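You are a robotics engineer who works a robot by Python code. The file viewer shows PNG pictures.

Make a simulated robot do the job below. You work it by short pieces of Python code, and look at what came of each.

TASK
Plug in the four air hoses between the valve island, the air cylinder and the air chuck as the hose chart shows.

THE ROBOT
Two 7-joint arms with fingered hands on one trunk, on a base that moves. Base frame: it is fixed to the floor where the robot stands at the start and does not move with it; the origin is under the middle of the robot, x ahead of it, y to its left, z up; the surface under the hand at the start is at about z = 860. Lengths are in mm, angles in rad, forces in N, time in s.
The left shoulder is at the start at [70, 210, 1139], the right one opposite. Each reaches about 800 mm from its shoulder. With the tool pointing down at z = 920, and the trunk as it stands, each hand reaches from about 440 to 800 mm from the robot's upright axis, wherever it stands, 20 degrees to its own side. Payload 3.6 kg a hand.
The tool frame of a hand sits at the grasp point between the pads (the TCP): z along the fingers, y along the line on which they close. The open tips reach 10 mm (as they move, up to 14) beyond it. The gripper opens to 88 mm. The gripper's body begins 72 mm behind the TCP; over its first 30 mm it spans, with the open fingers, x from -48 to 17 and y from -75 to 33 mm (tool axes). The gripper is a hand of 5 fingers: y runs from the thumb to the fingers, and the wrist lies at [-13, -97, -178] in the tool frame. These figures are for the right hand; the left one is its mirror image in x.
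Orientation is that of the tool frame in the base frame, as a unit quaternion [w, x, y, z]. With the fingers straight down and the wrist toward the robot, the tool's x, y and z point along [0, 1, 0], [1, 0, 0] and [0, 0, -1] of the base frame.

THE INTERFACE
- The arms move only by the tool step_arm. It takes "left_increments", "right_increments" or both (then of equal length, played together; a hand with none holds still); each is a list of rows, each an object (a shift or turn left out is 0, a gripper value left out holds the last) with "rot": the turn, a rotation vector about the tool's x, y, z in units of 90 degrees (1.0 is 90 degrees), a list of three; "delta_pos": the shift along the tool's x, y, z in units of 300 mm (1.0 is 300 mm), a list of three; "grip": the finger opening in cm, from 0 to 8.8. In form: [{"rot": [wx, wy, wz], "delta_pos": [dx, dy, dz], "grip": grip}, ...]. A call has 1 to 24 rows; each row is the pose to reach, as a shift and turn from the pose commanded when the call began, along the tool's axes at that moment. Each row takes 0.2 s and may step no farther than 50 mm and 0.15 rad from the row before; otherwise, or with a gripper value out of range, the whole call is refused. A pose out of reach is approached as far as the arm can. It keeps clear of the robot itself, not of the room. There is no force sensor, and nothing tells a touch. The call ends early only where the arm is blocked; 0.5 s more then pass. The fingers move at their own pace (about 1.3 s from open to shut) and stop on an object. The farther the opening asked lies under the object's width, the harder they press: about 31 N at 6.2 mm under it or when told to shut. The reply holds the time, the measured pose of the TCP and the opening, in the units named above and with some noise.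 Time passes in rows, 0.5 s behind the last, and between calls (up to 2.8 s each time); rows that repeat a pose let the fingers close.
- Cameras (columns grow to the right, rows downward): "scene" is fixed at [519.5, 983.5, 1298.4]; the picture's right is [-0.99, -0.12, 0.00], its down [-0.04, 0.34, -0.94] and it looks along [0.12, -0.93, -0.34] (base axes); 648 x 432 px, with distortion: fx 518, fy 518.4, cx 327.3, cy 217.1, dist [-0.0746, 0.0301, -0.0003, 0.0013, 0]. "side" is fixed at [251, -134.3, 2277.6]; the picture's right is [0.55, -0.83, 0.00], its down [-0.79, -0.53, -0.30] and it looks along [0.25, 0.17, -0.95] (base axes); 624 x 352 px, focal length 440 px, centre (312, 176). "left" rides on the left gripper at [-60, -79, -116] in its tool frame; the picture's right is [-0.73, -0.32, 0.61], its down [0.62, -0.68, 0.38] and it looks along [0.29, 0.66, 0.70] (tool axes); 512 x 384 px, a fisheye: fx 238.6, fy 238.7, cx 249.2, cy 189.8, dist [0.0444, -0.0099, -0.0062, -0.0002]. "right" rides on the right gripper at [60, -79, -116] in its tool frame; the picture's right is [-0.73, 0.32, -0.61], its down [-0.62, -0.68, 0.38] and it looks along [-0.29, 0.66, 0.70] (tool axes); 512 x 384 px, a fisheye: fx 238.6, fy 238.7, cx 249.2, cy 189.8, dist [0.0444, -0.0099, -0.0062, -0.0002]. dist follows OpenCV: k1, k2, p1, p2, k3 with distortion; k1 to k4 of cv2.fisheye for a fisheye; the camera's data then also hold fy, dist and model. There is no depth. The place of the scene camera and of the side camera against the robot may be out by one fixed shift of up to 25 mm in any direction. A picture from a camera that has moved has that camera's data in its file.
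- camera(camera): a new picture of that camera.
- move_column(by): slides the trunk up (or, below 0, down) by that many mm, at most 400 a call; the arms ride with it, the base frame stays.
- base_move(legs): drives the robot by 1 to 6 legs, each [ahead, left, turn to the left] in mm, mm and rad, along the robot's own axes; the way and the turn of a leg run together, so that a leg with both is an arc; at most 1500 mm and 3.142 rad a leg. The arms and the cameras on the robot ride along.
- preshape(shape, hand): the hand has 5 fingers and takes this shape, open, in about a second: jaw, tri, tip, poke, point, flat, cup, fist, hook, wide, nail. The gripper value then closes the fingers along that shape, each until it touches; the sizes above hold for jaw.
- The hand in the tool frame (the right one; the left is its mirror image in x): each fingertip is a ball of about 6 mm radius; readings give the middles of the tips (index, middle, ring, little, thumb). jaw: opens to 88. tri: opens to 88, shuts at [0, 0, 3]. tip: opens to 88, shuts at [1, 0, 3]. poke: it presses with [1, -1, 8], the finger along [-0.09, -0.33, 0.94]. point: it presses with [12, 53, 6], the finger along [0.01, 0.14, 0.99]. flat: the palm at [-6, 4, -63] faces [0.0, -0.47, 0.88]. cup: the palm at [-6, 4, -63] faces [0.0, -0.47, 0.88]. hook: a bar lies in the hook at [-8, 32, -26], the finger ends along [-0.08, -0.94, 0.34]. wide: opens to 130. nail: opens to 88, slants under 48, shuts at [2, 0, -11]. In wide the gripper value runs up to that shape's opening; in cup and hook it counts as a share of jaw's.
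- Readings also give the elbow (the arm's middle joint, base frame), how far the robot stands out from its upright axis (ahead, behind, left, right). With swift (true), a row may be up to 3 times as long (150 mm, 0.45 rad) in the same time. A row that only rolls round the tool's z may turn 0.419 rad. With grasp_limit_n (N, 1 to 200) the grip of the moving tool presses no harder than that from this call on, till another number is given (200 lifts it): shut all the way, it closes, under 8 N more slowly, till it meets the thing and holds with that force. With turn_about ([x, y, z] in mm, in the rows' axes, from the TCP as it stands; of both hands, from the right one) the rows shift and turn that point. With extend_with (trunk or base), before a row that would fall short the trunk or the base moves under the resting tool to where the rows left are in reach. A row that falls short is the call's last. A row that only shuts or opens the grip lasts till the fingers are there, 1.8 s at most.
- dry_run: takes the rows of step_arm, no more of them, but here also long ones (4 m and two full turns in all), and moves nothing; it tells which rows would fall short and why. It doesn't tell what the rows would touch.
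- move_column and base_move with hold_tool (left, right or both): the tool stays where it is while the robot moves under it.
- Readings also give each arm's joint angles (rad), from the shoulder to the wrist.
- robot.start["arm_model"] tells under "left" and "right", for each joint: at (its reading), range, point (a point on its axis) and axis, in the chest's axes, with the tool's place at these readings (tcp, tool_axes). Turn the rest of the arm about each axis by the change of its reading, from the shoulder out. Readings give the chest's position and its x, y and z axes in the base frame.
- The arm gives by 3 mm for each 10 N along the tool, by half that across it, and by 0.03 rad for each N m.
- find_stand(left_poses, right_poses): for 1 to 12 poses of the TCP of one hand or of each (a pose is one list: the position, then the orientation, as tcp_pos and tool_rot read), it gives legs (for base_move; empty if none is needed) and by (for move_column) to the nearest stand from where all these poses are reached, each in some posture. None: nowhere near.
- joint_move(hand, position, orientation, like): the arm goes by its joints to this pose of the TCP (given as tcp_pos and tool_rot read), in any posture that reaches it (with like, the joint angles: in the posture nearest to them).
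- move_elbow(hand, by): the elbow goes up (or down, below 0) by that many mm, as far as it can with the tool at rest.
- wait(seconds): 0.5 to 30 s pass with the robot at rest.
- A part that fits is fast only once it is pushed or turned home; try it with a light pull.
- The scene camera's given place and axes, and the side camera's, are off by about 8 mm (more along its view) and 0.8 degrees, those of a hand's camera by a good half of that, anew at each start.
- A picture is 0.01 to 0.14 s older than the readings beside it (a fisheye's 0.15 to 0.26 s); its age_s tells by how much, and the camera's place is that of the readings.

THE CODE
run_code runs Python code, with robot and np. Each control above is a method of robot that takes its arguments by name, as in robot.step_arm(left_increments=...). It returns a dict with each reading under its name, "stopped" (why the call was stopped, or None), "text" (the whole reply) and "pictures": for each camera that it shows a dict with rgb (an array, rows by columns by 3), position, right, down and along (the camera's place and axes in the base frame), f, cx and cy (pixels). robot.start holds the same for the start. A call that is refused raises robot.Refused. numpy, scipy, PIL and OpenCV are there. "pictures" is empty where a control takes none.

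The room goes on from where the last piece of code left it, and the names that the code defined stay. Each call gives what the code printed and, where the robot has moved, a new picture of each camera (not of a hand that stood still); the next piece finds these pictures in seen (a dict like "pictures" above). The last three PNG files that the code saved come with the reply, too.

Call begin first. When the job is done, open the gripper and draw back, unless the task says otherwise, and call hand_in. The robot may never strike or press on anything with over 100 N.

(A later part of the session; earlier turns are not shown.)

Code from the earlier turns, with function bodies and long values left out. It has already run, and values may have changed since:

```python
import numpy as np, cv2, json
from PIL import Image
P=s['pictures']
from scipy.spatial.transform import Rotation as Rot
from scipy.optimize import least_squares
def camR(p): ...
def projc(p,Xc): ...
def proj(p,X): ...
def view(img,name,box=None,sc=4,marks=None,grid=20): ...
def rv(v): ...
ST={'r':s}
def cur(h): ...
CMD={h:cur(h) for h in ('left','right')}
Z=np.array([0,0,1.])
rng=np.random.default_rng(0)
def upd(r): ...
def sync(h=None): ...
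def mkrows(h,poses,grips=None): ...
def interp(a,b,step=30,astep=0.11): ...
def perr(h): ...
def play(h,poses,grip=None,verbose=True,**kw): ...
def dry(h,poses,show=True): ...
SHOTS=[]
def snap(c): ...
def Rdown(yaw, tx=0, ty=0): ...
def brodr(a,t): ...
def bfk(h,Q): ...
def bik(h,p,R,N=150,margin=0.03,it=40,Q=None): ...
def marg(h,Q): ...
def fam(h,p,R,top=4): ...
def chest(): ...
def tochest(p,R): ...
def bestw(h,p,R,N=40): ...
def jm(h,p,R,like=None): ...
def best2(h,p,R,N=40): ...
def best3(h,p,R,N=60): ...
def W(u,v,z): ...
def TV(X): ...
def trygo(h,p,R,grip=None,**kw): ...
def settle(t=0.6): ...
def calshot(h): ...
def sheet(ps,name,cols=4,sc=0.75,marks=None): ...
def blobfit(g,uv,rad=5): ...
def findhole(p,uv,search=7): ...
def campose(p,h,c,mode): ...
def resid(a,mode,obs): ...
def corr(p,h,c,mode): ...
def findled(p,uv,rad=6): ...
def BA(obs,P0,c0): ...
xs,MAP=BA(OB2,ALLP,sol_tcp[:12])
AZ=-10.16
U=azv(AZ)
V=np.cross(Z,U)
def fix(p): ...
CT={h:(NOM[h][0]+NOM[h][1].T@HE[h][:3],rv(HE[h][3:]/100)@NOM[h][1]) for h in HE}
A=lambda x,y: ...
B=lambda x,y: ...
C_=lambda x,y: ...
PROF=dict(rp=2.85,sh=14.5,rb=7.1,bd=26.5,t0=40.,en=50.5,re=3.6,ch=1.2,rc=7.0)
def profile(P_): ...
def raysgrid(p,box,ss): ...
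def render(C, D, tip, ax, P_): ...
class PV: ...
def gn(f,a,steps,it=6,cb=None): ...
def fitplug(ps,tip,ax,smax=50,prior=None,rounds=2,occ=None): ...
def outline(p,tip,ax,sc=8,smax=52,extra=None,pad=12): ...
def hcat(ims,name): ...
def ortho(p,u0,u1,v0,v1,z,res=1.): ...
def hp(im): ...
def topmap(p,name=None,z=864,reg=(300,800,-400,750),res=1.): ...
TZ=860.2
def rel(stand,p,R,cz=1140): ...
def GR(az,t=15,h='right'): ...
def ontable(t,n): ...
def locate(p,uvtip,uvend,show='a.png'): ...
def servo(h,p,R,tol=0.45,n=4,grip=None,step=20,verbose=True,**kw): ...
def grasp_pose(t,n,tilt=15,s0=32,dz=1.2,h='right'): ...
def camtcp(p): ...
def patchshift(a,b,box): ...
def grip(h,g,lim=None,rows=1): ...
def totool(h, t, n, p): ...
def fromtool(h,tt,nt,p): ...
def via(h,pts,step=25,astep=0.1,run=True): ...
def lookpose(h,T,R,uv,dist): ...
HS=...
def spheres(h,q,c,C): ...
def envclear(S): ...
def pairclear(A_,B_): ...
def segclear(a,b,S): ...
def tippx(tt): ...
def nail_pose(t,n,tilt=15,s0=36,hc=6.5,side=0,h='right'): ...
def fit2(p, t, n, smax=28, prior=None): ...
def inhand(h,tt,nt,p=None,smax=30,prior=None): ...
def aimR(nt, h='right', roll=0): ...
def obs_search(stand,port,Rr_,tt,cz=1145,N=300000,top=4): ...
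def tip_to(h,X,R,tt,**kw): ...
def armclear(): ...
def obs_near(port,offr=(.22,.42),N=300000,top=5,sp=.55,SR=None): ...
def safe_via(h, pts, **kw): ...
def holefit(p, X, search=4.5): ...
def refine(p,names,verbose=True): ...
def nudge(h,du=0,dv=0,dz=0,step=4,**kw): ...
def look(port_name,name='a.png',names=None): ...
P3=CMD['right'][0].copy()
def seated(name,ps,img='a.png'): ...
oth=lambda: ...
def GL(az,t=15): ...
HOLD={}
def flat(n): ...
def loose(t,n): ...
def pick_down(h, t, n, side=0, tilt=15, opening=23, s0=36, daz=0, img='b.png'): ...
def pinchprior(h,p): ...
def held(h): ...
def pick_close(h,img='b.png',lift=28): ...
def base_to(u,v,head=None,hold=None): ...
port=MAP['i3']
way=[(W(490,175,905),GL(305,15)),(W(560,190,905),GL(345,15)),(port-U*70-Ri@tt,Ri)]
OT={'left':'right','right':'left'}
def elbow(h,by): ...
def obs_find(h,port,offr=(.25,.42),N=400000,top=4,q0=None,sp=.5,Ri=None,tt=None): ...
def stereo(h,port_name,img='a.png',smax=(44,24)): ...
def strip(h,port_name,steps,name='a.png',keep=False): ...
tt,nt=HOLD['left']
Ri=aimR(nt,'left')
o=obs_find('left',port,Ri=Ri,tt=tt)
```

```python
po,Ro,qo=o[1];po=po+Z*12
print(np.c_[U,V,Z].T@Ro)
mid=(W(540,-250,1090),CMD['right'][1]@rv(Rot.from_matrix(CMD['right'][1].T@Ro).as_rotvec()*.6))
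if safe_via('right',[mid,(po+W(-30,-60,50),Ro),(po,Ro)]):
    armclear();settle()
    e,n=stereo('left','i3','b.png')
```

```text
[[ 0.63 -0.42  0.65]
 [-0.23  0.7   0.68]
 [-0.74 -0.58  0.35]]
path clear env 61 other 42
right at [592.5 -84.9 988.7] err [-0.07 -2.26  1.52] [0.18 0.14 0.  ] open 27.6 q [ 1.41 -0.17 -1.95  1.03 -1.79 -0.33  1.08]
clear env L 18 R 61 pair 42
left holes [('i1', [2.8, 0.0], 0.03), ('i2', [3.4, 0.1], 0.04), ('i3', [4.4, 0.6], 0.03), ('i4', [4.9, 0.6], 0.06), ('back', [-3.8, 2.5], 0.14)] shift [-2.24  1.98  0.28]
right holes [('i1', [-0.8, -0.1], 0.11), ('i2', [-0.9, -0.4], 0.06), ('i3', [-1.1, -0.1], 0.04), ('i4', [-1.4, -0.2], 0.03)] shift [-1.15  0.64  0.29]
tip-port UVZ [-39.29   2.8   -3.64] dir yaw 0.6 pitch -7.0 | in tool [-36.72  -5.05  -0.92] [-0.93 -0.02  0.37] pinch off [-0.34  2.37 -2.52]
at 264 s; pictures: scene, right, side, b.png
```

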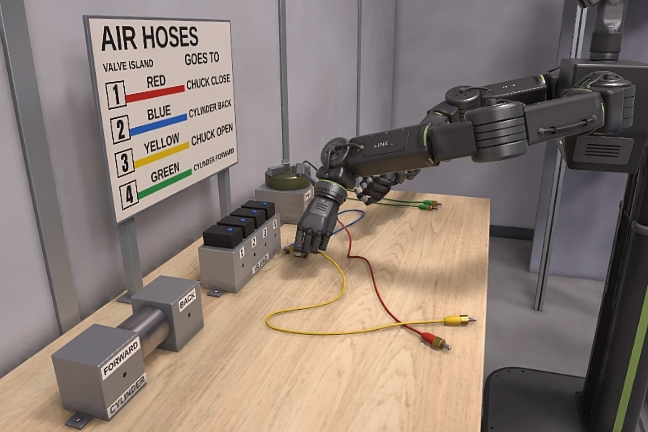

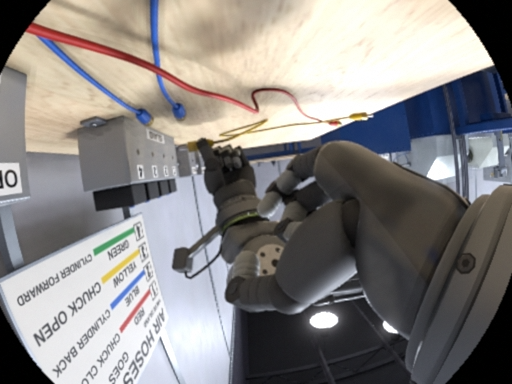

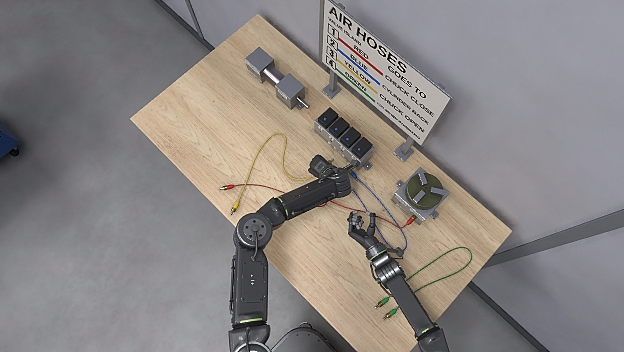

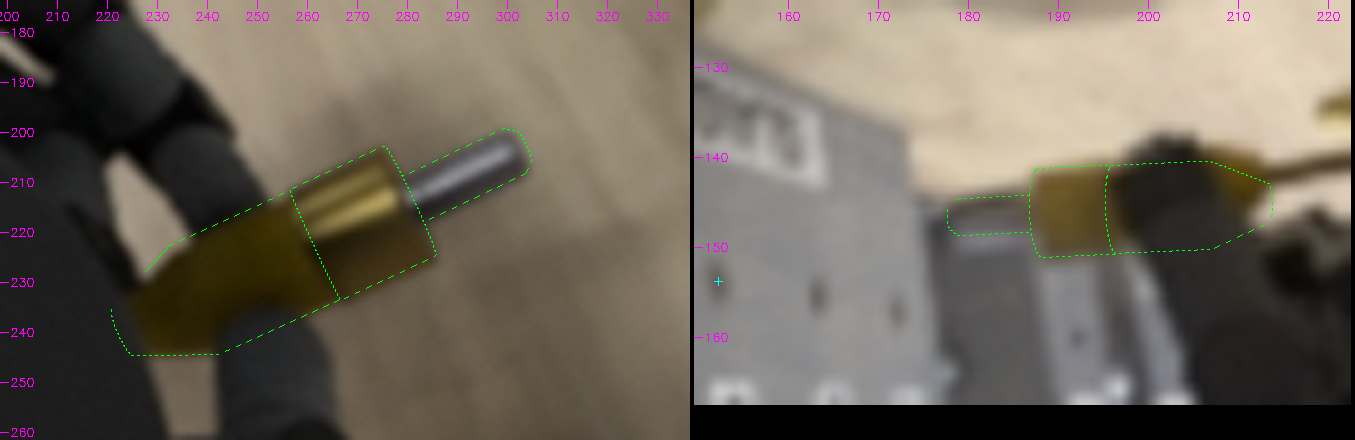

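```python
def chroma(p):
    im=p['rgb'].astype(np.float32);mx=im.max(2);mn=im.min(2);return (mx-mn)/(mx+12),mx
def stereo(h,port_name,img='a.png',shots=None):
    o=OT[h];tt,nt=HOLD[h];names=oth();X=MAP[port_name]
    near=[k for k in names if abs((MAP[k]-X)@V)<175]
    a,b=shots or (refine(fix(snap(h)),near),refine(fix(snap(o)),near));HOLD['shots']=(a,b)
    pr=pinchprior(h,a);t,n=fromtool(h,tt,nt,a);t,n=fit2(a,t,n,36,pr)
    sat,mx=chroma(b);dark=(sat<.25)&(mx<62);occ=cv2.dilate(dark.astype(np.uint8),np.ones((3,3)))>0
    # two free values left by the own camera: depth of tip and of tail along its rays
    e=t-n*51;dt=(t-a['position'])/np.linalg.norm(t-a['position']);de=(e-a['position'])/np.linalg.norm(e-a['position'])
    uv=proj(b,[t,e]);bx=np.r_[uv.min(0)-16,uv.max(0)+16].astype(int);bx[:2]=np.maximum(bx[:2],0);D=raysgrid(b,bx,3);sz=(bx[2]-bx[0],bx[3]-bx[1])
    S_=np.clip((sat[bx[1]:bx[3],bx[0]:bx[2]]-.24)/.26,0,1);vis=~occ[bx[1]:bx[3],bx[0]:bx[2]]
    def pose(k): t_=t+dt*k[0];m=t_-(e+de*k[1]);return t_,m/np.linalg.norm(m)
    def cost(k):
        part=render(b['position'],D,*pose(k),PROF)[0];m=cv2.GaussianBlur(cv2.resize((part>0).astype(np.float32),sz,interpolation=cv2.INTER_AREA),(0,0),.7)
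        return (((m-S_)**2)*vis).sum()+.03*(k[0]-k[1])**2
    k=min(((i,j) for i in np.arange(-7,7.1,1) for j in np.arange(-7,7.1,1)),key=cost)
    for st_ in (.4,.15): k=min(((k[0]+i*st_,k[1]+j*st_) for i in range(-2,3) for j in range(-2,3)),key=cost)
    t,n=pose(k);tt,nt=totool(h,t,n,a);HOLD[h]=(tt,nt)
    print('tip-port UVZ',TV(t-X),'dir yaw %.1f pitch %.1f'%(np.degrees(np.arcsin(n@V)),np.degrees(np.arcsin(n[2]))),'k',np.round(k,1),'| in tool',tt,nt,'pinch off',TV(pr(t,n)*.12))
    if img: hcat([outline(a,t,n,4,pad=22,extra=proj(a,[X])),outline(b,t,n,11,pad=18,extra=proj(b,[X,X-U*20,X-U*40,X-U*60,X-U*80]))],img)
    return TV(t-X),n
HOLD['left']=(tt,nt)
e,n=stereo('left','i3','c.png')
```

```text
left holes [('i1', [2.8, 0.0], 0.04), ('i2', [3.4, 0.2], 0.04), ('i3', [4.4, 0.6], 0.03), ('i4', [4.9, 0.6], 0.06)] shift [-1.86  1.58  0.17]
right holes [('i1', [-0.8, -0.1], 0.12), ('i2', [-0.9, -0.3], 0.07), ('i3', [-1.1, -0.1], 0.04), ('i4', [-1.3, -0.2], 0.03)] shift [-1.14  0.63  0.29]
tip-port UVZ [-39.71   1.38  -1.75] dir yaw -3.4 pitch -0.7 k [-2.7  0.1] | in tool [-36.78  -6.22  -2.9 ] [-0.96 -0.1   0.27] pinch off [ 0.05  0.9  -0.55]
at 264 s; pictures: c.png
```

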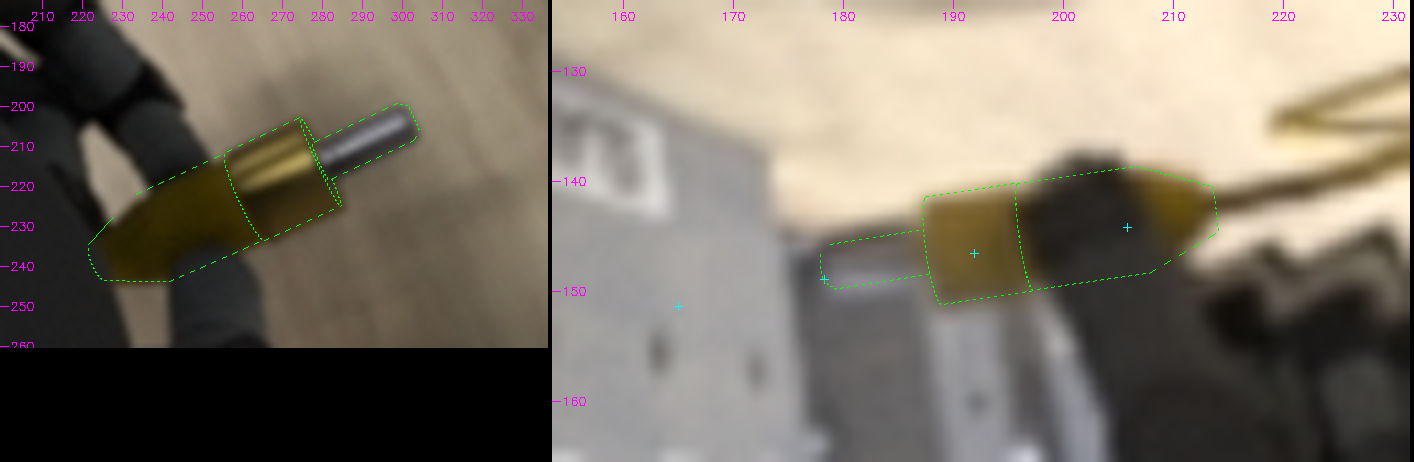

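```python
def stereo(h,port_name,img='a.png',ref=False):
    o=OT[h];tt,nt=HOLD[h];X=MAP[port_name];near=[k for k in oth() if abs((MAP[k]-X)@V)<175]
    if ref:
        a=fix(snap(h));a0,c0=HOLD['ref'];a['position']=a0['position']+CMD[h][0]-c0
        for k in('right','down','along'): a[k]=a0[k]
        b=fix(snap(o));b0=HOLD['refb'];nn=[k for k in near if k!=port_name and k in b0['holes']]
        if nn: b=refine(b,nn)
        else:
            for k in('position','right','down','along'): b[k]=b0[k]
    else:
        a,b=refine(fix(snap(h)),near),refine(fix(snap(o)),near);HOLD['ref']=(a,CMD[h][0].copy());HOLD['refb']=b
    pr=pinchprior(h,a);t,n=fromtool(h,tt,nt,a);t,n=fit2(a,t,n,36,pr)
    sat,mx=chroma(b);dark=(sat<.25)&(mx<62);occ=cv2.dilate(dark.astype(np.uint8),np.ones((3,3)))>0
    e=t-n*51;dt=(t-a['position'])/np.linalg.norm(t-a['position']);de=(e-a['position'])/np.linalg.norm(e-a['position'])
    uv=proj(b,[t,e]);bx=np.r_[uv.min(0)-16,uv.max(0)+16].astype(int);bx[:2]=np.maximum(bx[:2],0);bx[2]=min(bx[2],512);bx[3]=min(bx[3],384);D=raysgrid(b,bx,3);sz=(bx[2]-bx[0],bx[3]-bx[1])
    S_=np.clip((sat[bx[1]:bx[3],bx[0]:bx[2]]-.24)/.26,0,1);vis=~occ[bx[1]:bx[3],bx[0]:bx[2]]
    def pose(k): t_=t+dt*k[0];m=t_-(e+de*k[1]);return t_,m/np.linalg.norm(m)
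    def cost(k):
        part=render(b['position'],D,*pose(k),PROF)[0];m=cv2.GaussianBlur(cv2.resize((part>0).astype(np.float32),sz,interpolation=cv2.INTER_AREA),(0,0),.7)
        return (((m-S_)**2)*vis).sum()+.03*(k[0]-k[1])**2
    k=min(((i,j) for i in np.arange(-7,7.1,1) for j in np.arange(-7,7.1,1)),key=cost);k0=k
    v=PV(b,*pose(k),50,pad=3,occ=occ)
    def cost2(k):
        v.res(*pose(k));return np.log1p((np.linalg.norm(v.e,axis=1)/15)**2).sum()+.15*(k[0]-k[1]-(k0[0]-k0[1]))**2
    for st_ in (.6,.2): k=min(((k[0]+i*st_,k[1]+j*st_) for i in range(-3,4) for j in range(-3,4)),key=cost2)
    t,n=pose(k);tt,nt=totool(h,t,n,a);HOLD[h]=(tt,nt)
    print('tip-port UVZ',TV(t-X),'dir yaw %.1f pitch %.1f'%(np.degrees(np.arcsin(n@V)),np.degrees(np.arcsin(n[2]))),'k',np.round(k0,1),np.round(k,1),'px',proj(a,t)[0],'| in tool',tt,nt,'pinch off',TV(pr(t,n)*.12))
    if img: hcat([outline(a,t,n,4,pad=22,extra=proj(a,[X])),outline(b,t,n,11,pad=15,extra=proj(b,[X,X-U*20,X-U*40,X-U*60,X-U*80]))],img)
    return TV(t-X),n
e,n=stereo('left','i3',None)
nudge('left',-8-e[0],-e[1],-e[2]);settle()
e,n=stereo('left','i3','a.png',ref=True)
```

```text
left holes [('i1', [2.8, 0.1], 0.04), ('i2', [3.4, 0.1], 0.04), ('i3', [4.4, 0.6], 0.03), ('i4', [4.9, 0.6], 0.06)] shift [-1.86  1.56  0.14]
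right holes [('i1', [-0.8, -0.1], 0.11), ('i2', [-0.9, -0.4], 0.07), ('i3', [-1.2, -0.1], 0.04), ('i4', [-1.4, -0.2], 0.03)] shift [-1.16  0.65  0.28]
tip-port UVZ [-39.56   2.08  -2.9 ] dir yaw -2.7 pitch -1.8 k [-2.  0.] [ 0.2 -0.6] px [302.9  202.88] | in tool [-36.66  -5.52  -1.77] [-0.95 -0.09  0.29] pinch off [ 0.02  0.56 -0.08]
left at [704.5  88.6 891.4] err [ 0.14  1.79 -1.43] [ 0.24 -0.01 -0.02] open 9.3 q [ 1.47  0.81 -1.76  0.99  0.94 -1.31  2.08]
right holes [('i4', [-1.2, -0.8], 0.04)] shift [-0.93  0.54  0.85]
tip-port UVZ [-7.3   2.73  3.92] dir yaw 0.9 pitch 4.1 k [-1. -1.] [-0.4  0.6] px [300.46 195.4 ] | in tool [-38.45  -2.8   -5.33] [-0.98 -0.02  0.19] pinch off [-0.01  0.02  0.17]
at 267 s; pictures: scene, left, side, a.png
```

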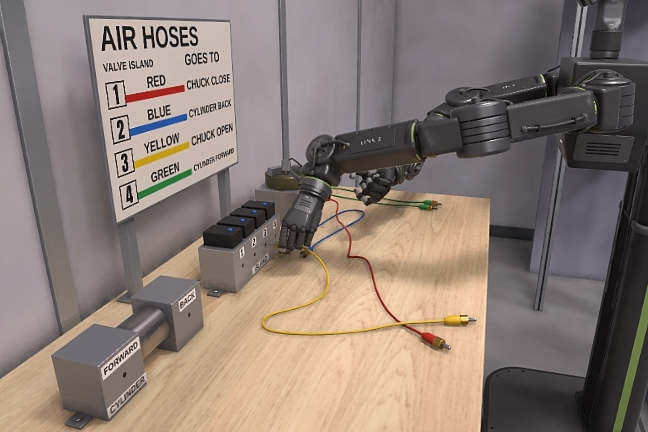

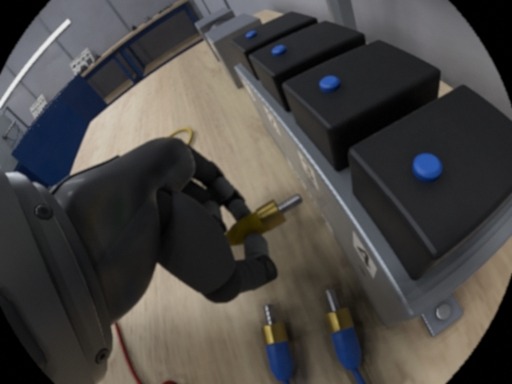

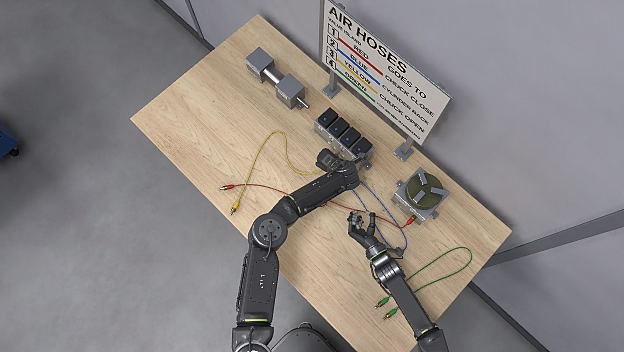

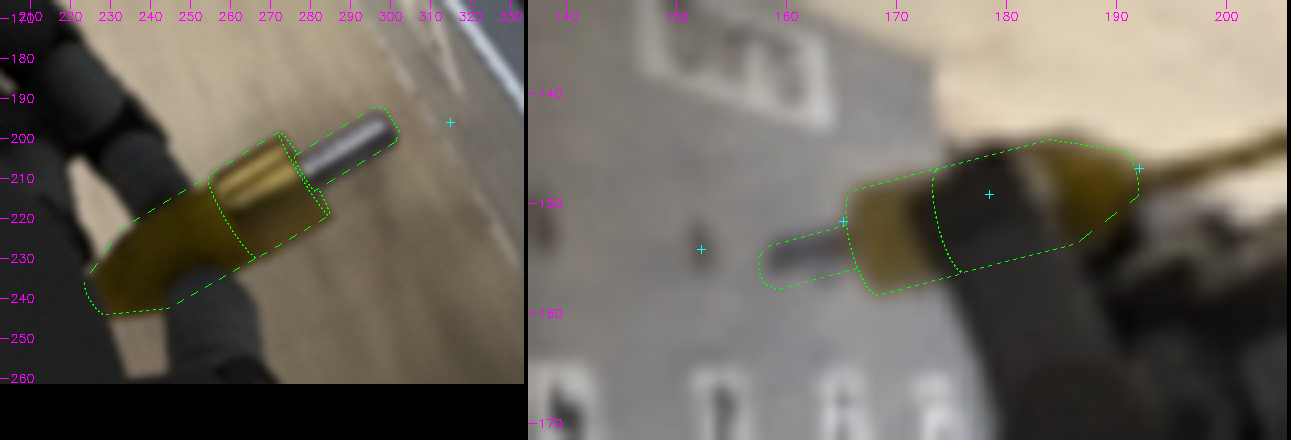

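```python
grip('left',0,16,2)
e,n=stereo('left','i3',None,ref=True)
nudge('left',-5-e[0],-e[1],-e[2],step=1.5);settle()
e,n=stereo('left','i3','b.png',ref=True)
```

```text
grip None 7.7 [[-3.3, 9.0, -9.7], [7.3, -1.6, -47.9], [-2.9, -12.9, -12.0]] err [-0.3   1.86 -1.23]
right holes [('i4', [-1.2, -0.8], 0.04)] shift [-0.93  0.54  0.85]
tip-port UVZ [-7.9  -0.52  3.56] dir yaw -5.3 pitch 3.6 k [-3.  1.] [-4.   2.6] px [302.11 200.36] | in tool [-37.66  -6.03  -5.19] [-0.97 -0.13  0.19] pinch off [-0.07 -0.57  0.23]
left at [706.5  88.6 889.6] err [-0.81  1.79  0.33] [ 0.24 -0.01 -0.02] open 7.1 q [ 1.46  0.79 -1.76  0.96  0.94 -1.3   2.07]
right holes [('i4', [-1.2, -0.8], 0.03)] shift [-0.89  0.54  0.95]
tip-port UVZ [-4.44  1.91 -1.18] dir yaw 0.2 pitch 1.0 k [ 0. -1.] [ 0.4 -0.8] px [301.98 198.5 ] | in tool [-37.96  -4.14  -3.88] [-0.97 -0.03  0.24] pinch off [ 0.01  0.3  -0.44]
at 269 s; pictures: scene, left, side, b.png
```

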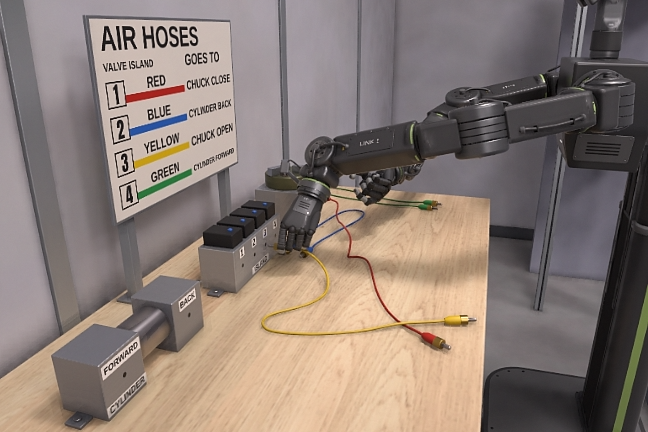

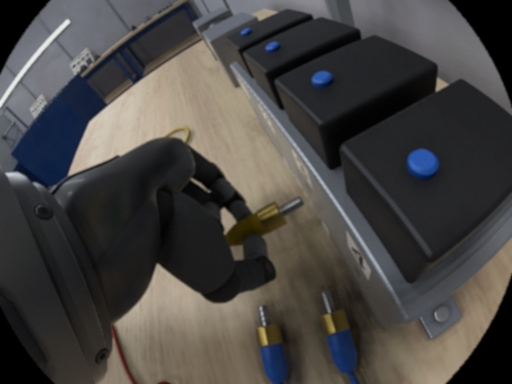

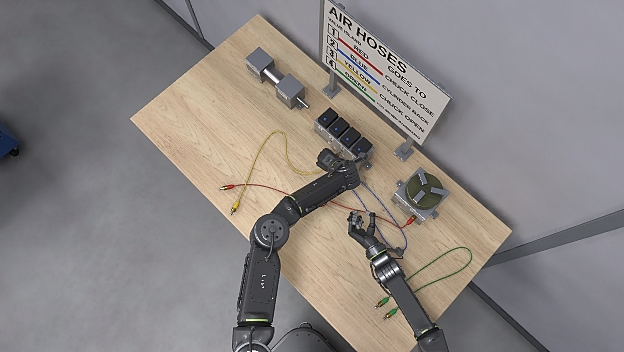

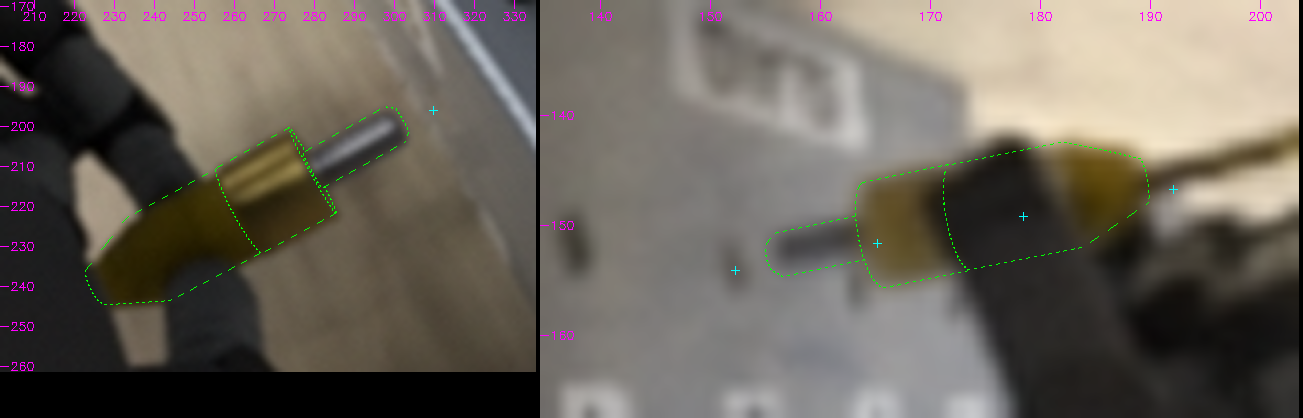

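```python
nudge('left',0.5,-1.7,1.3,step=1);settle()
e,n=stereo('left','i3','c.png',ref=True)
```

```text
left at [707.   87.4 890.4] err [-0.5   2.35 -0.17] [ 0.24 -0.01 -0.02] open 7.1 q [ 1.47  0.79 -1.76  0.97  0.94 -1.3   2.08]
right holes [('i4', [-1.2, -0.8], 0.04)] shift [-0.86  0.51  0.84]
tip-port UVZ [-3.89  0.68 -0.57] dir yaw -0.0 pitch 1.5 k [1. 0.] [0.8 0.6] px [301.97 198.47] | in tool [-37.85  -3.68  -3.19] [-0.97 -0.04  0.23] pinch off [-0.02 -0.33  0.59]
at 270 s; pictures: scene, side, c.png
```

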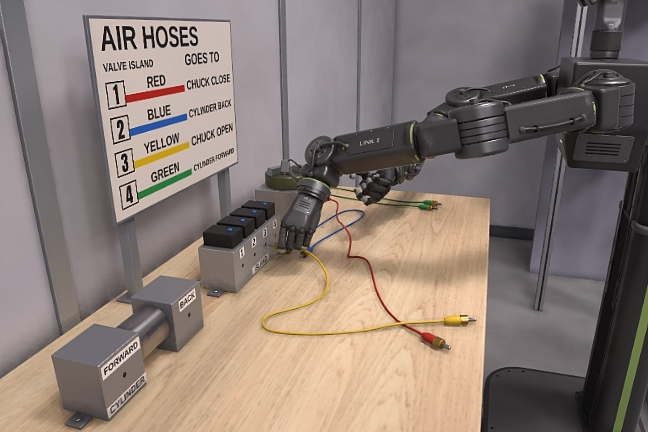

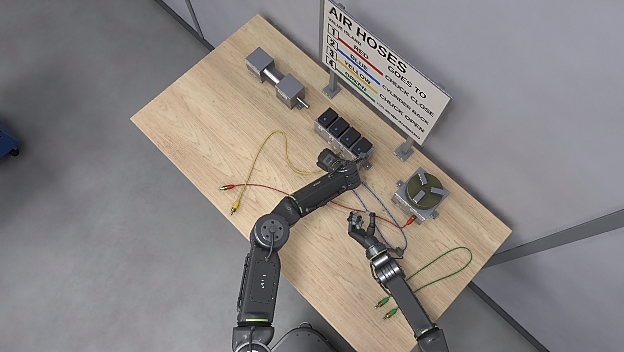

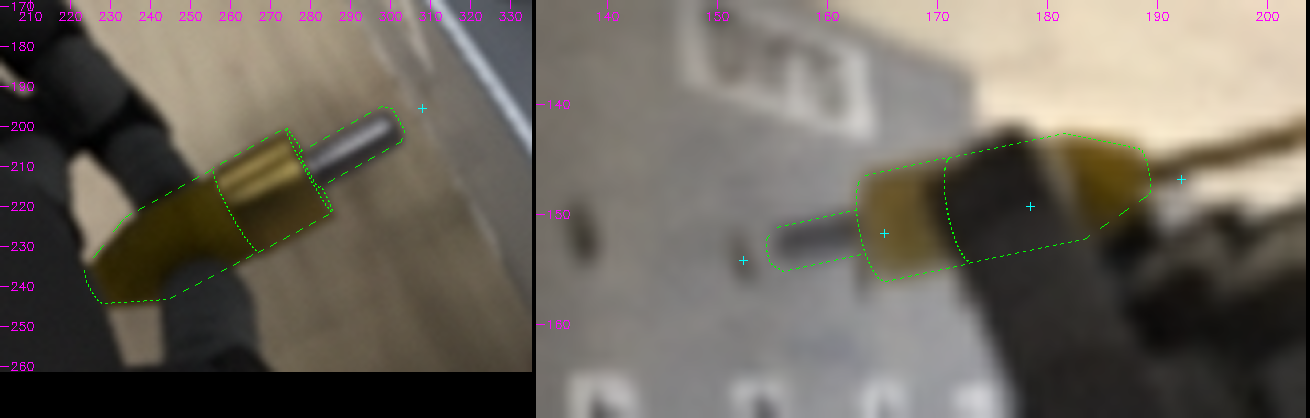

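```python
nudge('left',0.9,-0.7,0.7,step=1,verbose=False);P3=CMD['left'][0].copy()
strip('left','i3',[None,5,4,4],'a.png')
```

```text
cmd U -3.0 lag -1.3 err [-1.37  2.19 -0.87] open 7.1
cmd U 2.0 lag -0.9 err [-1.2   1.69  0.33] open 7.1
cmd U 6.0 lag -3.7 err [-3.7   3.49 -1.27] open 7.8
cmd U 10.0 lag -6.1 err [-6.47  4.01 -0.77] open 7.7
at 276 s; pictures: scene, left, side, a.png
```

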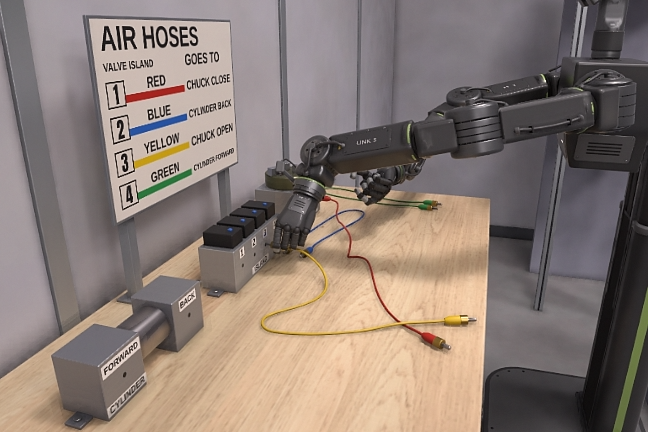

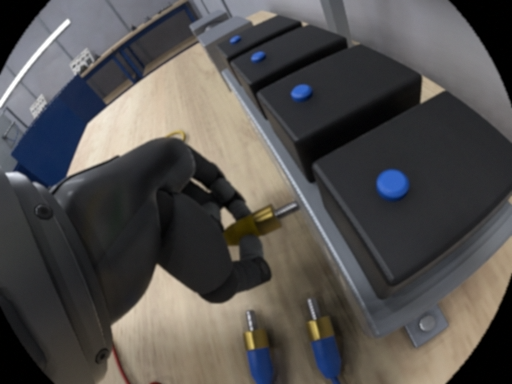

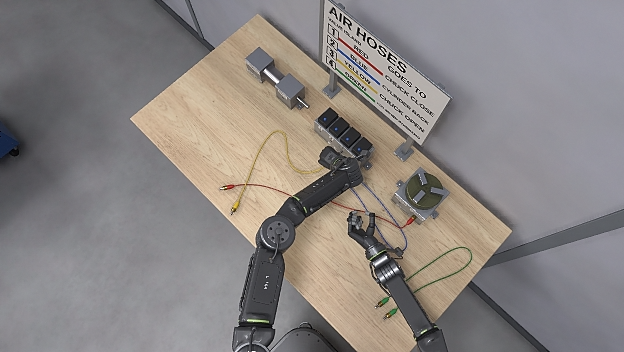

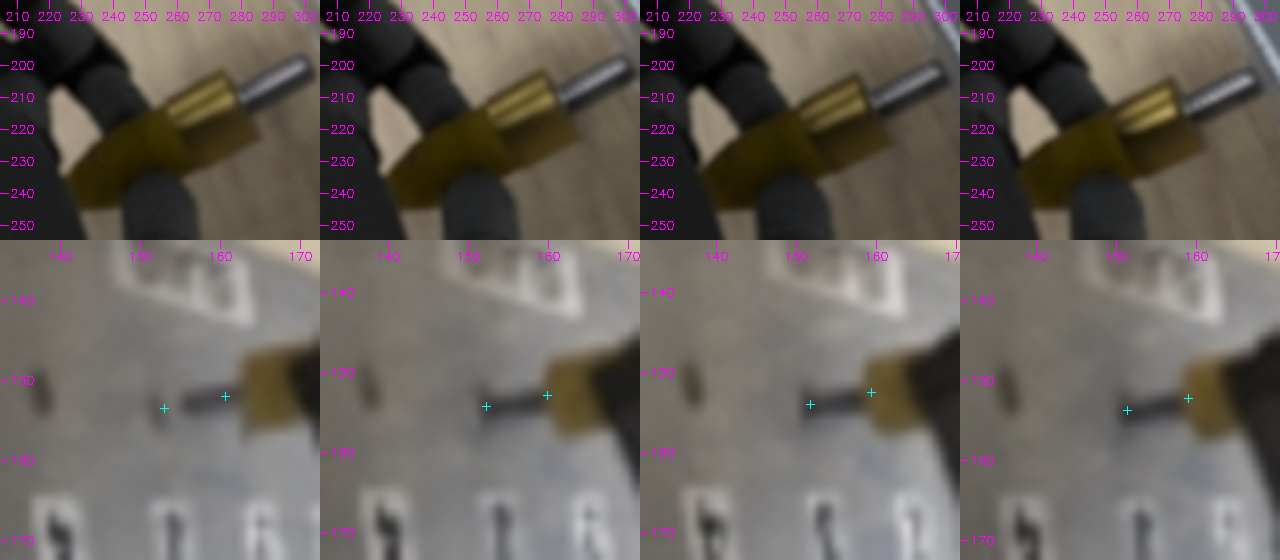

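```python
nudge('left',-8,step=1.5);settle()
e,n=stereo('left','i3',None,ref=True)
nudge('left',-30,step=4);settle()
e,n=stereo('left','i3','b.png')
```

```text
left at [713.3  85.1 890.8] err [ 0.11  1.78 -0.47] [ 0.11 -0.12 -0.03] open 7.8 q [ 1.46  0.76 -1.75  0.92  0.94 -1.29  2.05]
right holes [('i4', [-1.6, -0.2], 0.07)] shift [-1.28  0.63  0.38]
tip-port UVZ [1.67 1.42 4.87] dir yaw 2.0 pitch 8.6 k [-2.  0.] [-2.6  2.4] px [298.5  192.65] | in tool [-38.8   -2.2   -7.83] [-0.99 -0.    0.11] pinch off [-0.01 -0.71  0.21]
left at [683.   90.9 890.5] err [-0.66  2.29 -0.77] [ 0.11 -0.12 -0.03] open 7.8 q [ 1.49  0.89 -1.8   1.15  0.93 -1.34  2.15]
left holes [('i1', [2.2, 0.5], 0.07), ('i2', [2.7, 0.5], 0.04), ('i3', [3.6, 1.0], 0.03), ('i4', [4.3, 1.4], 0.05)] shift [-1.38  1.67  0.05]
right holes [('i1', [-1.2, -0.4], 0.13), ('i2', [-1.3, -0.8], 0.07), ('i3', [-1.5, -0.6], 0.04), ('i4', [-1.7, -0.7], 0.03)] shift [-1.39  0.75  0.84]
tip-port UVZ [-30.38   0.56   2.46] dir yaw 1.2 pitch 2.2 k [-1. -1.] [-1.6 -0.8] px [299.41 196.95] | in tool [-37.41  -3.02  -5.08] [-0.98 -0.02  0.22] pinch off [ 0.04  0.14 -1.06]
at 281 s; pictures: scene, left, side, b.png
```

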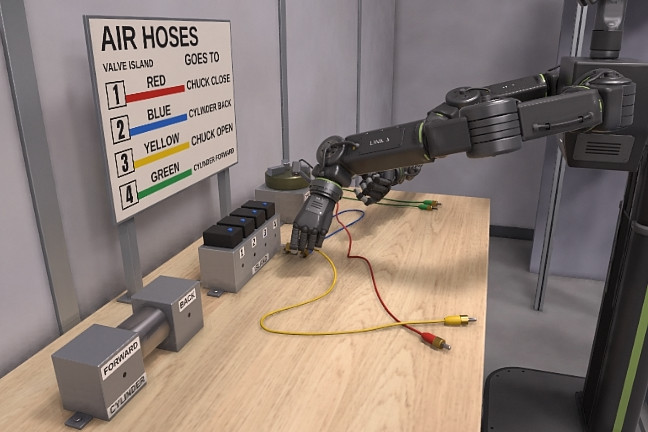

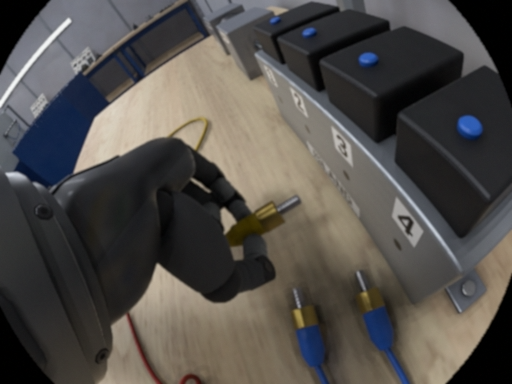

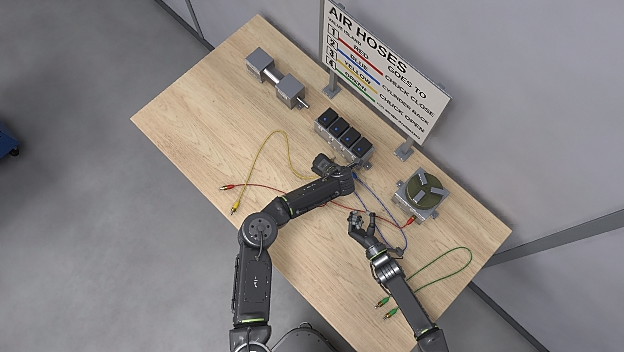

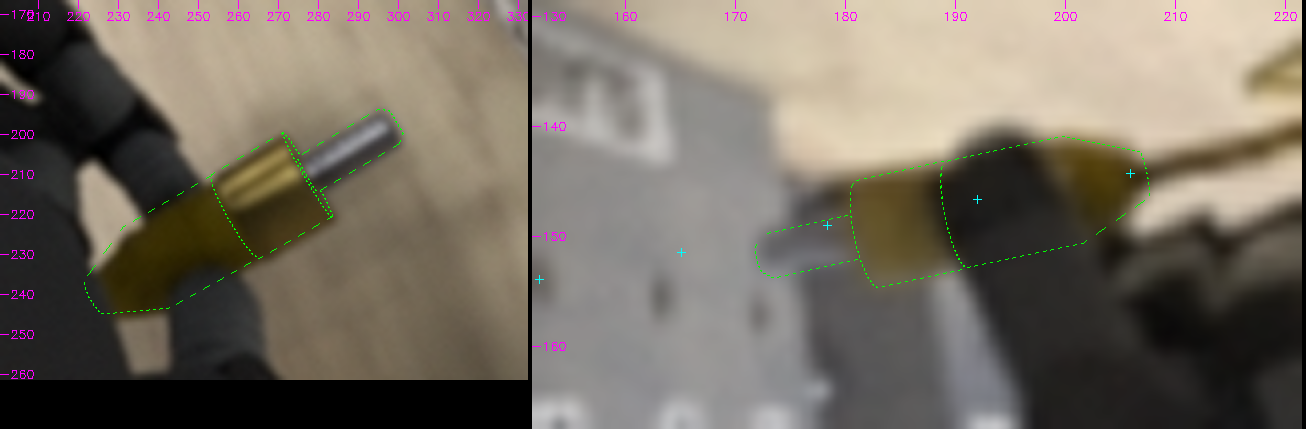

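```python
def button(p,X):
    uv=proj(p,X)[0];d=np.linalg.norm(X-p['position']);rad=int(5*238/d*1.5+5)
    if not(rad<uv[0]<511-rad and rad<uv[1]<383-rad): return None
    x0,y0=np.round(uv).astype(int);w=p['rgb'][y0-rad:y0+rad+1,x0-rad:x0+rad+1].astype(np.float32)
    g=w[...,2]-w[...,0];big=cv2.resize(g,None,fx=4,fy=4,interpolation=cv2.INTER_CUBIC)
    if big.max()<30: return None
    m=(big>max(12,.3*np.percentile(big[big>big.max()*.4],50)+4)).astype(np.uint8);nl,lab,st_,cen=cv2.connectedComponentsWithStats(m)
    i=1+np.argmax(st_[1:,4]);cnt=max(cv2.findContours((lab==i).astype(np.uint8),0,1)[0],key=len);M=cv2.moments(cv2.convexHull(cnt))
    c=np.array([M['m10'],M['m01']])/M['m00'];return (c+.5)/4-.5+(x0-rad,y0-rad),np.sqrt(M['m00']/16/np.pi)*d/238
def refine2(p,names,verbose=True,sp=1.3):
    ob=[]
    for k in names:
        if k[0]=='l':
            if np.linalg.norm(MAP[k]-p['position'])>230 or p['position'][2]<985: continue
            b=button(p,MAP[k])
            if b is not None and 3<b[1]<5.5: ob.append((k,b[0],.15+.15*238/np.linalg.norm(MAP[k]-p['position'])))
        elif (p['position']-MAP[k])@U<-15:
            b=holefit(p,MAP[k],5.3)
            if b is not None: ob.append((k,b[0],.12+3*b[1]))
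    M0=camR(p)
    def mk(a):
        q=dict(p);q['position']=p['position']+a[:3];q['right'],q['down'],q['along']=M0@rv(a[3:]/100).T;return q
    def f(a): q=mk(a);return np.concatenate([a[:3]/sp,a[3:]/.2]+[(proj(q,MAP[k])[0]-uv)/e for k,uv,e in ob])
    a=least_squares(f,np.zeros(6)).x;q=mk(a)
    if verbose: print(p['name'],p['id'],'res',[(k,(uv-proj(q,MAP[k])[0]).round(1).tolist()) for k,uv,e in ob],'shift',TV(a[:3]),'rot',TV(a[3:])*.573)
    q['holes']=[k for k,_,_ in ob];return q
LEDS=['l1','l2','l3','l4'];IS=['i1','i2','i3','i4']
ls=[p for p in SHOTS[-26:] if p['name']=='left']
for p in ls:
    f=fix(p);q=refine2(f,LEDS+IS);print('     cam-port',TV(q['position']-port))
a0=HOLD['ref'][0];print('holes only',TV(a0['position']-port),[(k,(button(a0,MAP[k])[0]-proj(a0,MAP[k])[0]).round(1)) for k in LEDS if button(a0,MAP[k])])
```

```text
left 121 res [('l2', [0.2, 0.5]), ('l3', [0.5, 0.6]), ('i1', [-0.2, -0.1]), ('i2', [-0.3, -0.3]), ('i3', [0.1, 0.0]), ('i4', [0.2, -0.0])] shift [-2.36  1.66  1.08] rot [-0.16 -0.05 -0.06]
     cam-port [-47.57 -71.58 115.26]
left 123 res [('l2', [0.2, 0.4]), ('l3', [0.5, 0.6]), ('i1', [-0.2, -0.1]), ('i2', [-0.2, -0.3]), ('i3', [0.0, -0.1]), ('i4', [0.2, 0.0])] shift [-2.36  1.61  1.07] rot [-0.14 -0.05 -0.05]
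     cam-port [-47.56 -71.63 115.24]
left 125 res [('l2', [0.2, 0.5]), ('l3', [0.5, 0.7]), ('i1', [-0.2, -0.0]), ('i2', [-0.3, -0.3]), ('i3', [0.0, -0.1]), ('i4', [0.3, 0.1])] shift [-2.35  1.65  1.03] rot [-0.14 -0.05 -0.05]
     cam-port [-47.55 -71.6  115.2 ]
left 127 res [('l1', [-0.3, 0.1]), ('l2', [0.1, -0.0]), ('l3', [0.2, 0.0]), ('l4', [0.7, 0.5]), ('i4', [-0.2, -0.3])] shift [-1.1   2.34  0.78] rot [-0.09 -0.01 -0.03]
     cam-port [-16.46 -73.37 118.62]
left 129 res [('l1', [-0.3, 0.1]), ('l2', [0.1, -0.0]), ('l3', [0.2, 0.0]), ('l4', [0.8, 0.5]), ('i4', [-0.2, -0.3])] shift [-1.12  2.32  0.79] rot [-0.08 -0.02 -0.03]
     cam-port [-16.47 -73.39 118.6 ]
left 131 res [('l1', [-0.2, 0.0]), ('l2', [0.1, -0.0]), ('l3', [0.1, -0.0]), ('l4', [0.1, 0.1])] shift [-1.07  2.45 -0.18] rot [-0.    0.01 -0.01]
     cam-port [-13.59 -72.95 114.73]
left 133 res [('l1', [-0.2, 0.0]), ('l2', [0.2, -0.1]), ('l3', [0.1, 0.0]), ('l4', [0.0, 0.1])] shift [-1.31  1.91  0.14] rot [-0.    0.01 -0.  ]
     cam-port [-13.43 -74.51 115.27]
left 135 res [('l1', [-0.2, 0.0]), ('l2', [0.1, -0.0]), ('l3', [0.2, 0.0]), ('l4', [0.1, -0.0])] shift [-1.5   2.18  0.1 ] rot [ 0.01  0.01 -0.02]
     cam-port [-12.76 -74.96 116.1 ]
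left 137 res [('l1', [-0.2, 0.0]), ('l2', [0.1, -0.0]), ('l3', [0.2, 0.1]), ('l4', [0.1, -0.0])] shift [-2.33  2.12  0.9 ] rot [0.02 0.01 0.  ]
     cam-port [ -8.23 -75.26 117.72]
left 139 res [('l1', [-0.3, 0.1]), ('l2', [0.1, 0.0]), ('l3', [0.2, 0.1]), ('l4', [0.2, -0.2])] shift [-1.03  1.95  0.72] rot [ 0.03  0.   -0.08]
     cam-port [ -5.68 -74.52 116.89]
left 141 res [('l1', [-0.1, 0.1]), ('l2', [0.1, -0.0]), ('l3', [0.0, 0.1]), ('l4', [0.2, -0.1])] shift [-0.93  1.46  0.38] rot [ 0.02  0.01 -0.03]
     cam-port [ -4.27 -73.42 116.31]
left 143 res [('l1', [-0.2, 0.1]), ('l2', [0.1, 0.0]), ('l3', [0.2, 0.0]), ('l4', [0.3, -0.1])] shift [-1.55  2.15  0.55] rot [ 0.04  0.01 -0.06]
     cam-port [ -7.23 -74.73 117.42]
left 145 res [('l1', [-0.2, 0.5]), ('l2', [0.2, 0.2]), ('l3', [0.4, 0.2]), ('l4', [0.7, 0.7]), ('i1', [-0.1, -0.0]), ('i2', [-0.3, -0.3]), ('i3', [-0.1, -0.2]), ('i4', [0.1, -0.0])] shift [-1.79  1.89  1.03] rot [-0.15 -0.03 -0.1 ]
     cam-port [-37.86 -75.2  117.43]
holes only [-37.45 -75.41 116.45] [('l1', array([0.2, 0.9])), ('l2', array([0.7, 1. ])), ('l3', array([1. , 1.6])), ('l4', array([0.5, 2.6]))]
at 281 s; pictures: none, as the robot has not moved
```

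```python
def tablemask(p):
    im=p['rgb'].astype(np.float32);r,g,b=[cv2.GaussianBlur(im[...,i],(0,0),1.2) for i in range(3)]
    sat=(r-b)/(r+8);gg=(g-b)/np.maximum(r-b,1);m=(sat>.12)&(sat<.42)&(gg>.35)&(gg<.85)&(r>55)
    return cv2.erode(m.astype(np.uint8),np.ones((13,13)))>0
def grain(p):
    g=np.log(p['rgb'].astype(np.float32).mean(2)+5);return cv2.GaussianBlur(g,(0,0),1.0)-cv2.GaussianBlur(g,(0,0),2.6)
def track(a0,a,sp=1.2,verbose=True):
    g0,g1=grain(a0),grain(a);m0,m1=tablemask(a0),tablemask(a)
    D=raysgrid(a0,(0,0,512,384),1);yy,xx=np.nonzero(m0&(D[...,2]<-.45));X=a0['position']+D[yy,xx]*((TZ-a0['position'][2])/D[yy,xx,2])[:,None];v0=g0[yy,xx]
    uv=np.round(proj(a,X)).astype(int);k=(uv[:,0]>8)&(uv[:,0]<503)&(uv[:,1]>8)&(uv[:,1]<375);k[k]&=m1[uv[k,1],uv[k,0]];X=X[k];v0=v0[k];M0=camR(a)
    from scipy.ndimage import map_coordinates as mc
    def mk(x):
        q=dict(a);q['position']=a['position']+x[:3];q['right'],q['down'],q['along']=M0@rv(x[3:]/100).T;return q
    s0=v0.std()
    def f(x):
        uv=proj(mk(x),X);return np.r_[(mc(g1,[uv[:,1],uv[:,0]],order=1)-v0)/s0/2.5,x[:3]/sp,x[3:]/.12]
    st_=min(((i,j) for i in np.arange(-2,2.1,.67) for j in (-1.5,0,1.5)),key=lambda ij:(f(np.r_[W(ij[0],ij[1],0),0,0,0])**2).sum())
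    x,J=gn(f,np.r_[W(*st_,0),0,0,0],np.array([.15,.15,.15,.05,.05,.05]),it=8);q=mk(x)
    uv=proj(q,X);cc=np.corrcoef(mc(g1,[uv[:,1],uv[:,0]],order=1),v0)[0,1]
    if verbose: print('track n',len(X),'corr %.2f'%cc,'shift',TV(x[:3]))
    return q
a0=refine2(fix(SHOTS[125]),LEDS+IS,False)
for i in (127,133,135,137,141,145):
    f=fix(SHOTS[i]);qb=refine2(f,LEDS+IS,False);f['position']=f['position']+W(-1.5,1.8,.6)
    q=track(a0,f);print(i,'grain',TV(q['position']-port),'buttons',TV(qb['position']-port))
```

```text
track n 25206 corr 0.65 shift [1.17 2.02 0.05]
127 grain [-15.69 -71.89 118.49] buttons [-16.46 -73.37 118.62]
track n 23976 corr 0.62 shift [ 0.97  1.9  -0.3 ]
133 grain [-12.65 -72.72 115.42] buttons [-13.43 -74.51 115.27]
track n 23635 corr 0.65 shift [ 0.71  1.94 -0.34]
135 grain [-12.05 -73.41 116.26] buttons [-12.76 -74.96 116.1 ]
track n 22149 corr 0.63 shift [-0.25  0.52  0.67]
137 grain [ -7.66 -75.06 118.09] buttons [ -8.23 -75.26 117.72]
track n 21063 corr 0.60 shift [ 1.08 -0.29  0.19]
141 grain [ -3.77 -73.36 116.72] buttons [ -4.27 -73.42 116.31]
track n 33682 corr 0.77 shift [0.75 2.47 0.45]
145 grain [-36.82 -72.82 117.46] buttons [-37.86 -75.2  117.43]
at 281 s; pictures: none, as the robot has not moved
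```

```python
def owncam(h,port_name,ref):
    X=MAP[port_name];near=[k for k in oth() if abs((MAP[k]-X)@V)<175];a=fix(snap(h));isl=port_name[0]=='i'
    if not ref:
        a=refine2(a,near+(LEDS if isl else []));HOLD['ref']=(a,CMD[h][0].copy(),a['position']-fix(a['raw'])['position']);return a
    a0,c0,sh=HOLD['ref'];pr_=a['position']+sh;pc=a0['position']+CMD[h][0]-c0;a['position']=.7*pc+.3*pr_
    for k in('right','down','along'): a[k]=a0[k]
    if isl: q=refine2(a,LEDS,False,.8)
    else:
        q=track(a0,a,.6,False);d=TV(q['position']-a['position']);q=dict(a);q['position']=a['position']+W(d[0],0,d[2])
    print('   own cam vs commanded',TV(q['position']-pc),'reading',TV(pr_-pc));return q
def stereo(h,port_name,img='a.png',ref=False):
    o=OT[h];tt,nt=HOLD[h];X=MAP[port_name];near=[k for k in oth() if abs((MAP[k]-X)@V)<175]
    a=owncam(h,port_name,ref);b=fix(snap(o))
    if ref:
        b0=HOLD['refb']
        for k in('position','right','down','along'): b[k]=b0[k]
        # the watcher stands still; take out any small image shift, measured on the device
        uv=proj(b0,X+Z*27)[0].astype(int);bx=(max(uv[0]-9,0),max(uv[1]-9,0),uv[0]+9,uv[1]+9)
        try:
            sh=patchshift(b0['rgb'],b['rgb'],bx)
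            if np.abs(sh).max()<1.5: b['cx']=b0['cx']+sh[0];b['cy']=b0['cy']+sh[1]
        except Exception as ex: sh=None
        print('   watcher shift',sh)
    else:
        b=refine2(b,near);uv=holefit(b,X,2.5)
        if uv is not None: d=(uv[0]-proj(b,X)[0])*.5;b['cx']+=d[0];b['cy']+=d[1]
        HOLD['refb']=b
    pr=pinchprior(h,a);t,n=fromtool(h,tt,nt,a);t,n=fit2(a,t,n,36,pr)
    sat,mx=chroma(b);dark=(sat<.25)&(mx<62);occ=cv2.dilate(dark.astype(np.uint8),np.ones((3,3)))>0
    e=t-n*51;dt=(t-a['position'])/np.linalg.norm(t-a['position']);de=(e-a['position'])/np.linalg.norm(e-a['position'])
    uv=proj(b,[t,e]);bx=np.r_[uv.min(0)-16,uv.max(0)+16].astype(int);bx[:2]=np.maximum(bx[:2],0);bx[2]=min(bx[2],512);bx[3]=min(bx[3],384);D=raysgrid(b,bx,3);sz=(bx[2]-bx[0],bx[3]-bx[1])
    S_=np.clip((sat[bx[1]:bx[3],bx[0]:bx[2]]-.24)/.26,0,1);vis=~occ[bx[1]:bx[3],bx[0]:bx[2]]
    def pose(k): t_=t+dt*k[0];m=t_-(e+de*k[1]);return t_,m/np.linalg.norm(m)
    def cost(k):
        part=render(b['position'],D,*pose(k),PROF)[0];m=cv2.GaussianBlur(cv2.resize((part>0).astype(np.float32),sz,interpolation=cv2.INTER_AREA),(0,0),.7)
        return (((m-S_)**2)*vis).sum()+.03*(k[0]-k[1])**2
    k=min(((i,j) for i in np.arange(-7,7.1,1) for j in np.arange(-7,7.1,1)),key=cost);k0=k
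    v=PV(b,*pose(k),50,pad=3,occ=occ)
    def cost2(k):
        v.res(*pose(k));return np.log1p((np.linalg.norm(v.e,axis=1)/15)**2).sum()+.3*(k[0]-k[1]-(k0[0]-k0[1]))**2
    for st_ in (.6,.2): k=min(((k[0]+i*st_,k[1]+j*st_) for i in range(-3,4) for j in range(-3,4)),key=cost2)
    t,n=pose(k);tt,nt=totool(h,t,n,a);HOLD[h]=(tt,nt)
    print('TIP-PORT',TV(t-X),'dir yaw %.1f pitch %.1f'%(np.degrees(np.arcsin(n@V)),np.degrees(np.arcsin(n[2]))),'k',np.round(k0,1),np.round(k,1),'px',proj(a,t)[0],'pinch off',TV(pr(t,n)*.12))
    if img: hcat([outline(a,t,n,4,pad=22,extra=proj(a,[X])),outline(b,t,n,11,pad=15,extra=proj(b,[X,X-U*20,X-U*40,X-U*60,X-U*80]))],img)
    return TV(t-X),n
def runin(h,e,gap=2.5,back=9):
    p1=CMD[h][0]+W(-gap-e[0],-e[1],-e[2]);R=CMD[h][1];p0=p1-U*back
    pa=interp(CMD[h],(p0,R),3)+interp((p0,R),(p1,R),1.5);play(h,pa,None,False)
def align(h,name,e,n_it=4,img='a.png',tol=.55):
    for i in range(n_it):
        runin(h,e,4 if i==0 else 2.2);settle(.5);e,n=stereo(h,name,img,ref=True)
        if i and np.hypot(e[1],e[2])<tol: break
    return e
nudge('left',-14,step=4,verbose=False);nudge('left',9,step=1.5,verbose=False);settle()
e,n=stereo('left','i3',None)
e=align('left','i3',e,img='c.png')
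```

```text
left 147 res [('i1', [-0.1, -0.1]), ('i2', [-0.2, -0.3]), ('i3', [-0.0, -0.2]), ('i4', [0.1, -0.1]), ('l1', [-0.2, 0.5]), ('l2', [0.0, 0.2]), ('l3', [0.3, 0.2]), ('l4', [0.7, 0.7])] shift [-1.25  2.35  0.81] rot [-0.15 -0.01 -0.12]
right 148 res [('i1', [0.0, 0.1]), ('i2', [0.0, -0.2]), ('i3', [-0.0, 0.0]), ('i4', [-0.1, 0.0])] shift [-1.43  0.8   0.84] rot [ 0.05 -0.01  0.06]
TIP-PORT [-34.9    1.48  -0.32] dir yaw 2.9 pitch -0.5 k [1. 0.] [3.4 0.8] px [299.41 197.15] pinch off [ 0.07 -1.19  1.13]
   own cam vs commanded [-0.57  1.96 -0.64] reading [0.24 2.34 0.03]
   watcher shift [ 0.16 11.25]
TIP-PORT [-4.6  -0.02  2.5 ] dir yaw 1.6 pitch 2.2 k [ 1. -1.] [ 0.  -0.2] px [299.61 196.93] pinch off [ 0.01 -0.02 -0.35]
   own cam vs commanded [-0.14  0.51 -0.74] reading [-0.07  0.62 -0.05]
   watcher shift None
TIP-PORT [-1.7  -1.68 -0.32] dir yaw 0.7 pitch 2.0 k [1. 0.] [0.  0.8] px [299.93 197.38] pinch off [-0.01 -0.14  0.47]
   own cam vs commanded [ 0.01  0.84 -0.8 ] reading [-0.03  1.04 -0.67]
   watcher shift None
TIP-PORT [-2.06  0.71  0.27] dir yaw 1.5 pitch 1.8 k [1. 0.] [0.2 0. ] px [299.5  196.64] pinch off [ 0.   -0.02 -0.01]
   own cam vs commanded [-0.47  1.08 -0.62] reading [ 0.13  1.8  -0.75]
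   watcher shift [-0.91  0.68]
TIP-PORT [-2.68  0.49 -0.13] dir yaw 0.5 pitch 3.1 k [1. 1.] [0.4 2. ] px [299.49 196.62] pinch off [-0.06 -0.82  1.18]
at 297 s; pictures: scene, left, side, c.png
```

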